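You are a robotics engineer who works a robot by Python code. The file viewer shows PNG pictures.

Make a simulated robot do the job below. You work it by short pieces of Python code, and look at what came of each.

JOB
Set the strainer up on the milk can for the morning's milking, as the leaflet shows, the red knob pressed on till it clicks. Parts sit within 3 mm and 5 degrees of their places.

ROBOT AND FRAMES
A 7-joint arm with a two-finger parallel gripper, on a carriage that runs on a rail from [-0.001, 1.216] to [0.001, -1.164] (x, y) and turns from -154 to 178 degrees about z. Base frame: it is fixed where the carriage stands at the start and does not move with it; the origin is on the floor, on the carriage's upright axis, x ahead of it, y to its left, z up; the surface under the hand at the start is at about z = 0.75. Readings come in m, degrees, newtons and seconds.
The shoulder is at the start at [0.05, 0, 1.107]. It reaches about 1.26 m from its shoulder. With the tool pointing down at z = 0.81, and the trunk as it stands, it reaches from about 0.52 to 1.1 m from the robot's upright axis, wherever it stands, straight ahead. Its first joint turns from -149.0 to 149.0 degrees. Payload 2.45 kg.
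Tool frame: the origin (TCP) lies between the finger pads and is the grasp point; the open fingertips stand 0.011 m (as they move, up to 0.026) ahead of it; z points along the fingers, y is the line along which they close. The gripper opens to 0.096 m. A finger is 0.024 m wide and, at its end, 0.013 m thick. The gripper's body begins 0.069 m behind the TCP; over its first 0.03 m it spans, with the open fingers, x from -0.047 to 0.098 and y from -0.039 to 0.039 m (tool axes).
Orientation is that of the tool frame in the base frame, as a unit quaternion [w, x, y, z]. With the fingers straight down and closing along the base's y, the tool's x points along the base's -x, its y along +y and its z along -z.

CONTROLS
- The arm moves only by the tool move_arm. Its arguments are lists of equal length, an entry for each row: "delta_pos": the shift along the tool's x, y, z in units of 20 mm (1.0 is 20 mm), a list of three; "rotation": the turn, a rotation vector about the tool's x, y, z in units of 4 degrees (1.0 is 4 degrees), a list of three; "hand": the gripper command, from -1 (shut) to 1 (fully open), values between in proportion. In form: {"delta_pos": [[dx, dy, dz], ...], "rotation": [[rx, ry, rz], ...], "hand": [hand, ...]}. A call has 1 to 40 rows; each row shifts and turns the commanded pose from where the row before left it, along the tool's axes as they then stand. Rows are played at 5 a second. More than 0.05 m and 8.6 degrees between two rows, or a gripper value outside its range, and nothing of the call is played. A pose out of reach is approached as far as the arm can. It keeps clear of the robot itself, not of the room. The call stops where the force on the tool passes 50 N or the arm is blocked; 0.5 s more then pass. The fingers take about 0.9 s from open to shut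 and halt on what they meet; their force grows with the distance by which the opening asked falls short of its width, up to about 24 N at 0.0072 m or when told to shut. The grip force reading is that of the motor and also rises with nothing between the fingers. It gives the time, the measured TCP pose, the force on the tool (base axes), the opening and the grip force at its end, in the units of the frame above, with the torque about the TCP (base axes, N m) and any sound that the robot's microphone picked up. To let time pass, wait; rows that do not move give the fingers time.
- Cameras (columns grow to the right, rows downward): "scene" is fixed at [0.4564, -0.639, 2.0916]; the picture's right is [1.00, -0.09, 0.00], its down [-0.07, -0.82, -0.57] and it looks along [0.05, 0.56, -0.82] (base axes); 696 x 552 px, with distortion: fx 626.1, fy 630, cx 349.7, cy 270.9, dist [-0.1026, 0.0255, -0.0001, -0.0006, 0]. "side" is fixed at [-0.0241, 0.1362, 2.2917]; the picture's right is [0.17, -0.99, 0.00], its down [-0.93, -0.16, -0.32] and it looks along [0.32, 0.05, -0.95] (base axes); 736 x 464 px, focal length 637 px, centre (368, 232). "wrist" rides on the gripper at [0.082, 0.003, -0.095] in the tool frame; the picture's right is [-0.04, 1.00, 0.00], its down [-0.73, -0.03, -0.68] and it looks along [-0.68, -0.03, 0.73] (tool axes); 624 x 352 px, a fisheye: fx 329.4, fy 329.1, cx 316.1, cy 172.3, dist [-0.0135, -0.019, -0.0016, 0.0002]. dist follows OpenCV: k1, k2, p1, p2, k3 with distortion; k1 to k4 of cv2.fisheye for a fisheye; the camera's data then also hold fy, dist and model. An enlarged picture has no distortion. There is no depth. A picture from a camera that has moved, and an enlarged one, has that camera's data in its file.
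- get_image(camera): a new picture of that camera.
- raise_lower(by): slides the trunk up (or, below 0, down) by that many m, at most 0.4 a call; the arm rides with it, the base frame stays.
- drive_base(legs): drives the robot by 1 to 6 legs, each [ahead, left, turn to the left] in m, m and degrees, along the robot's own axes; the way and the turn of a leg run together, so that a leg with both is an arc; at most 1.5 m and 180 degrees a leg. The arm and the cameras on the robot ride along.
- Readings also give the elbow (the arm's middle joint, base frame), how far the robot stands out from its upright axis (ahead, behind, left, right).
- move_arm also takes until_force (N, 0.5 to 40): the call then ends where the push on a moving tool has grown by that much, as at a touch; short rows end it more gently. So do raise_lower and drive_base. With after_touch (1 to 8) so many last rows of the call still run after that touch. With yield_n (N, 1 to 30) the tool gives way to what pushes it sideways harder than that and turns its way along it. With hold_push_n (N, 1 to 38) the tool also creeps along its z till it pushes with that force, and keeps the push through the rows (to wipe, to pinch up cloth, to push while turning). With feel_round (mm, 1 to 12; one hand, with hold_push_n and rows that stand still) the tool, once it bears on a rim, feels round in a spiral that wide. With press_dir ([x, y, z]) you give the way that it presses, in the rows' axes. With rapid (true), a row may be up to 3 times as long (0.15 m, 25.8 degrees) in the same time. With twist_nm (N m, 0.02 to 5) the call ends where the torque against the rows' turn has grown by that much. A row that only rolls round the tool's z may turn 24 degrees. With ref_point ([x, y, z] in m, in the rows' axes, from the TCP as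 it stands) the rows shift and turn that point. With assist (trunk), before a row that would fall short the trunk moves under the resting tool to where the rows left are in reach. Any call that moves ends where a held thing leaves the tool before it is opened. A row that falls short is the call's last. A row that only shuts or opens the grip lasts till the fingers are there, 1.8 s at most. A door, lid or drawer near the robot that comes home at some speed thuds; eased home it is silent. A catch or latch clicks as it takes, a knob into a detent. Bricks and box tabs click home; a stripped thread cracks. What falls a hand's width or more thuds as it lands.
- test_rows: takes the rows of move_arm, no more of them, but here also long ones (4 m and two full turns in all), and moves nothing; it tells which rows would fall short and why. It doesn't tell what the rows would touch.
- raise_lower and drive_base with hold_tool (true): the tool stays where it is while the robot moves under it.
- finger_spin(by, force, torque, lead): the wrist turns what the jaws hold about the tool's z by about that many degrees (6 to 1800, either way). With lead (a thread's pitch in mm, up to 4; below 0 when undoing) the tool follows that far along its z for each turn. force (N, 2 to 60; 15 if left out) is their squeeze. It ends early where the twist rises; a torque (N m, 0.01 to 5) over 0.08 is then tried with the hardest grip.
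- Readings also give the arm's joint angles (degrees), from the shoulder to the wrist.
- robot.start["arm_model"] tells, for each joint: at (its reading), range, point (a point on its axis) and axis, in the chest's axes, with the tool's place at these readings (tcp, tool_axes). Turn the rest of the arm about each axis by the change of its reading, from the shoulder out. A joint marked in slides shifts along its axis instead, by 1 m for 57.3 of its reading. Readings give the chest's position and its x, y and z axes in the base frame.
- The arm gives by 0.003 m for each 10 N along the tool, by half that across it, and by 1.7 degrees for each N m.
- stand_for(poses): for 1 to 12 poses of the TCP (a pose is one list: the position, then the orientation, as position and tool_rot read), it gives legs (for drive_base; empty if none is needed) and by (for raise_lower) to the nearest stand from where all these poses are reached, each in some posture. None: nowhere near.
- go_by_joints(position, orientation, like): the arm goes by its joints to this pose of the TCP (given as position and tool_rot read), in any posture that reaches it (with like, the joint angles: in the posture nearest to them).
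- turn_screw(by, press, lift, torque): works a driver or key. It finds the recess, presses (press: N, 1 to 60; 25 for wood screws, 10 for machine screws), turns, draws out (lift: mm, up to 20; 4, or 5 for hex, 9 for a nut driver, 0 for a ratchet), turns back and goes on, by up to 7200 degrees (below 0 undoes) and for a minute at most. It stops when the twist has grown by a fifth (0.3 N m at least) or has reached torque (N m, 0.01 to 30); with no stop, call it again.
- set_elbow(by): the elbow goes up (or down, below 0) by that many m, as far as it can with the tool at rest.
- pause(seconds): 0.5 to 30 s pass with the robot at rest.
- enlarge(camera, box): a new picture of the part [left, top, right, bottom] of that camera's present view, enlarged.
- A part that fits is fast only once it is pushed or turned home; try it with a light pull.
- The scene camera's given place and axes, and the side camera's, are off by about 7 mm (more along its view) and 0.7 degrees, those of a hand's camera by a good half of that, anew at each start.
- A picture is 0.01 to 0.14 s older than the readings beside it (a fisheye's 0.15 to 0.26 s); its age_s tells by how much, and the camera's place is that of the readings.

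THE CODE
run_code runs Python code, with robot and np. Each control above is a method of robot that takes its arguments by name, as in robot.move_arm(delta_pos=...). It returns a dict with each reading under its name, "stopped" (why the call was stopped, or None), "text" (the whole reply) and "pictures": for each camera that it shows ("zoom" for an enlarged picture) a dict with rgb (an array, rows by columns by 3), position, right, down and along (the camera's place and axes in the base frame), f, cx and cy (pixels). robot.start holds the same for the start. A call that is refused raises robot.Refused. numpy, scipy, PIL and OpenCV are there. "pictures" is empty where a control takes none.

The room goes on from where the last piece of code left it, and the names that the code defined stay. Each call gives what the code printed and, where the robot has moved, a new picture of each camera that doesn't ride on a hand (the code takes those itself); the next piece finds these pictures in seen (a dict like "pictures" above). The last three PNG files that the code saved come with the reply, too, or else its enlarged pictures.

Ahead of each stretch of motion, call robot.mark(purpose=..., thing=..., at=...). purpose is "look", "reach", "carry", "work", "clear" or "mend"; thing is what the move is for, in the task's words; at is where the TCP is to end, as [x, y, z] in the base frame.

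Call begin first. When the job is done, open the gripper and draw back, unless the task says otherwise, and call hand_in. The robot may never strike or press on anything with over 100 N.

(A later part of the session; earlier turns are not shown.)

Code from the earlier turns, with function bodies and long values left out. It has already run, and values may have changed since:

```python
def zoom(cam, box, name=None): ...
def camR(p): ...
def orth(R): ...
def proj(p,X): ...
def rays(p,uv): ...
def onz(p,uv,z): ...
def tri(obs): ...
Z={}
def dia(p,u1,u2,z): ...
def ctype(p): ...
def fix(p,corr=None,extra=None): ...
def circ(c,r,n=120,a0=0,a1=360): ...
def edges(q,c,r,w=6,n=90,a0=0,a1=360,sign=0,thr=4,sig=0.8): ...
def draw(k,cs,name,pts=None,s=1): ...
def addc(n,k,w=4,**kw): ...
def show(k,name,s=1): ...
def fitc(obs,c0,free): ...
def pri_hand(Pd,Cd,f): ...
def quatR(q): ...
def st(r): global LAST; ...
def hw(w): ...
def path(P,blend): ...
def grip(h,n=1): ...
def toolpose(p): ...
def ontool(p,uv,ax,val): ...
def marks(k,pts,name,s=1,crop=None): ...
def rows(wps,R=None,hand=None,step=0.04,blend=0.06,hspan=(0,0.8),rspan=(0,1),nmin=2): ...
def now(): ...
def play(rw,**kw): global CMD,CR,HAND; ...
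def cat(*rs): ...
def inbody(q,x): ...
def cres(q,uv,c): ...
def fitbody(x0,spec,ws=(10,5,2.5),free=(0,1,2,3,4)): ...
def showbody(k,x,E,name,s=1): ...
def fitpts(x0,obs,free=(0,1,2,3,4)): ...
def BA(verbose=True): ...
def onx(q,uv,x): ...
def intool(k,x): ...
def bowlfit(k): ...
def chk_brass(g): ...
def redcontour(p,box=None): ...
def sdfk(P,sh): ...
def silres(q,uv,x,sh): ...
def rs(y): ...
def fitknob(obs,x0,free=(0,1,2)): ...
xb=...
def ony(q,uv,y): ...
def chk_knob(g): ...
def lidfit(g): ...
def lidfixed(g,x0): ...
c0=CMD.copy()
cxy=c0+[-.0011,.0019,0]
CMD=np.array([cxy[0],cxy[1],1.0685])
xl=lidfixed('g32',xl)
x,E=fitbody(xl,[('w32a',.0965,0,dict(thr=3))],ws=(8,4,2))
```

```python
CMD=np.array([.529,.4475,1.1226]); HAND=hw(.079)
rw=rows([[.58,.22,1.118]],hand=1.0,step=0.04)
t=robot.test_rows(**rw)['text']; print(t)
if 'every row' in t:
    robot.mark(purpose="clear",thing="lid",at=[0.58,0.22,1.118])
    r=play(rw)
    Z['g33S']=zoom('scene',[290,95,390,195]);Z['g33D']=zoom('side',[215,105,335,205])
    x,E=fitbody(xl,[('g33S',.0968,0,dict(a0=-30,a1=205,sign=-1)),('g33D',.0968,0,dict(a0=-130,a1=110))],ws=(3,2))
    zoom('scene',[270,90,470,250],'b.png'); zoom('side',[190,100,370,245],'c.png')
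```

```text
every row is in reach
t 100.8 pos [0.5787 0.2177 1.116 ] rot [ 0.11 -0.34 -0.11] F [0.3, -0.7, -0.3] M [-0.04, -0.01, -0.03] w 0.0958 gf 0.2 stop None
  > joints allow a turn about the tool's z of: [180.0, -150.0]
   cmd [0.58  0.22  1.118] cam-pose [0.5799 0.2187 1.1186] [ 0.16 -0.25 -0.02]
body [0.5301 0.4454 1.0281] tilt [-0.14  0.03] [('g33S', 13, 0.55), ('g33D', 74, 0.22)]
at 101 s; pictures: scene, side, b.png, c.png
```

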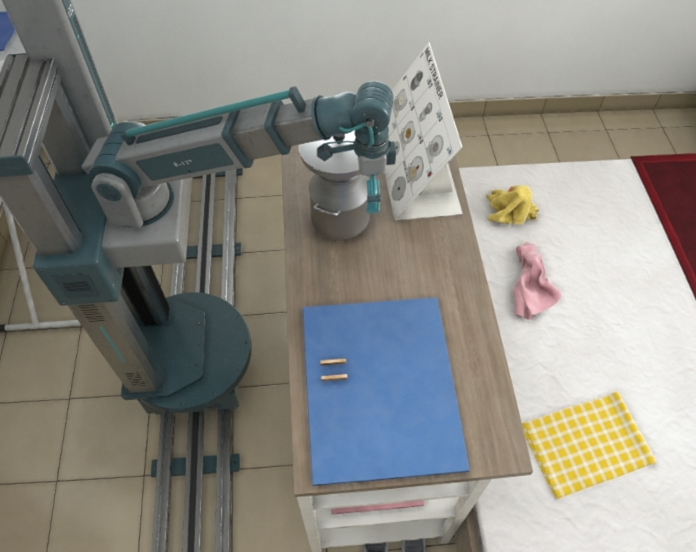

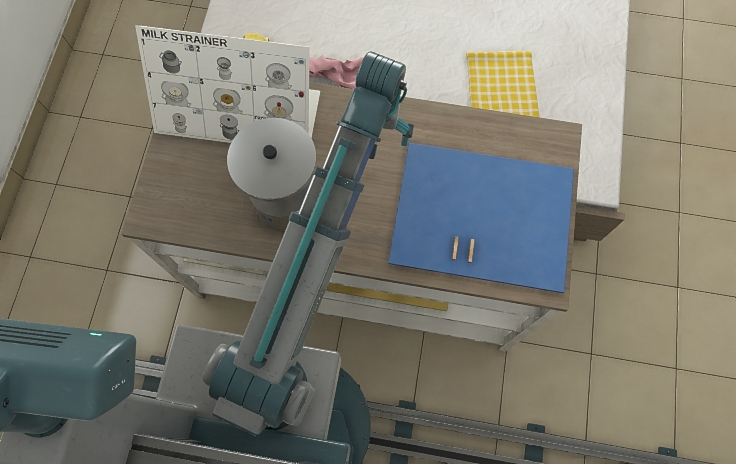

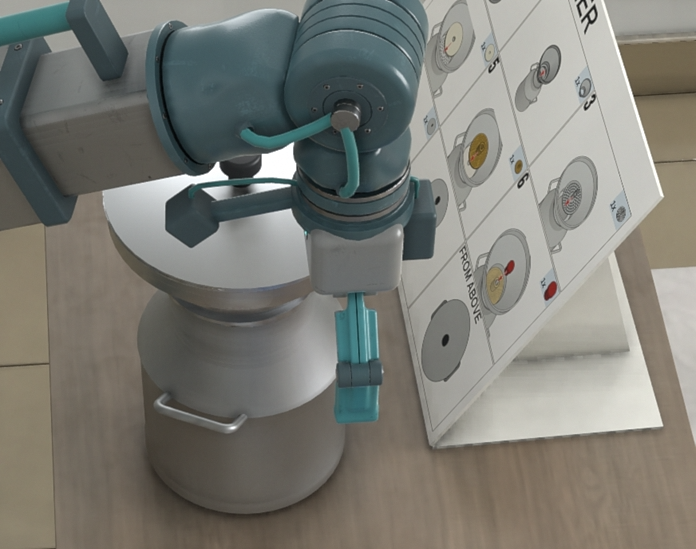

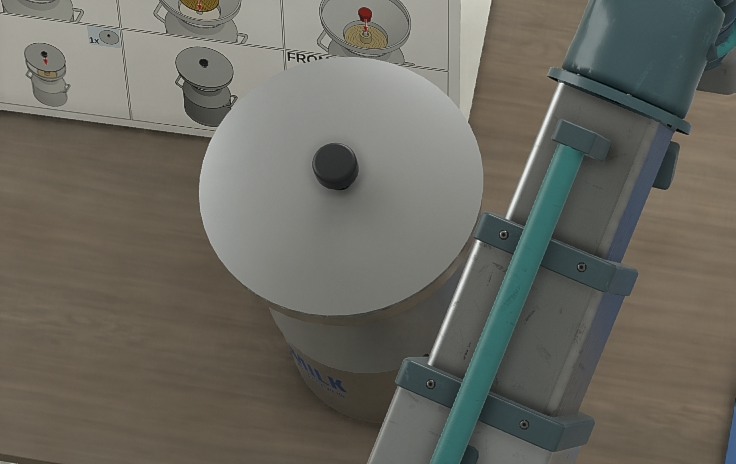

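Request:
hand_in()

```text
Handed in.
```

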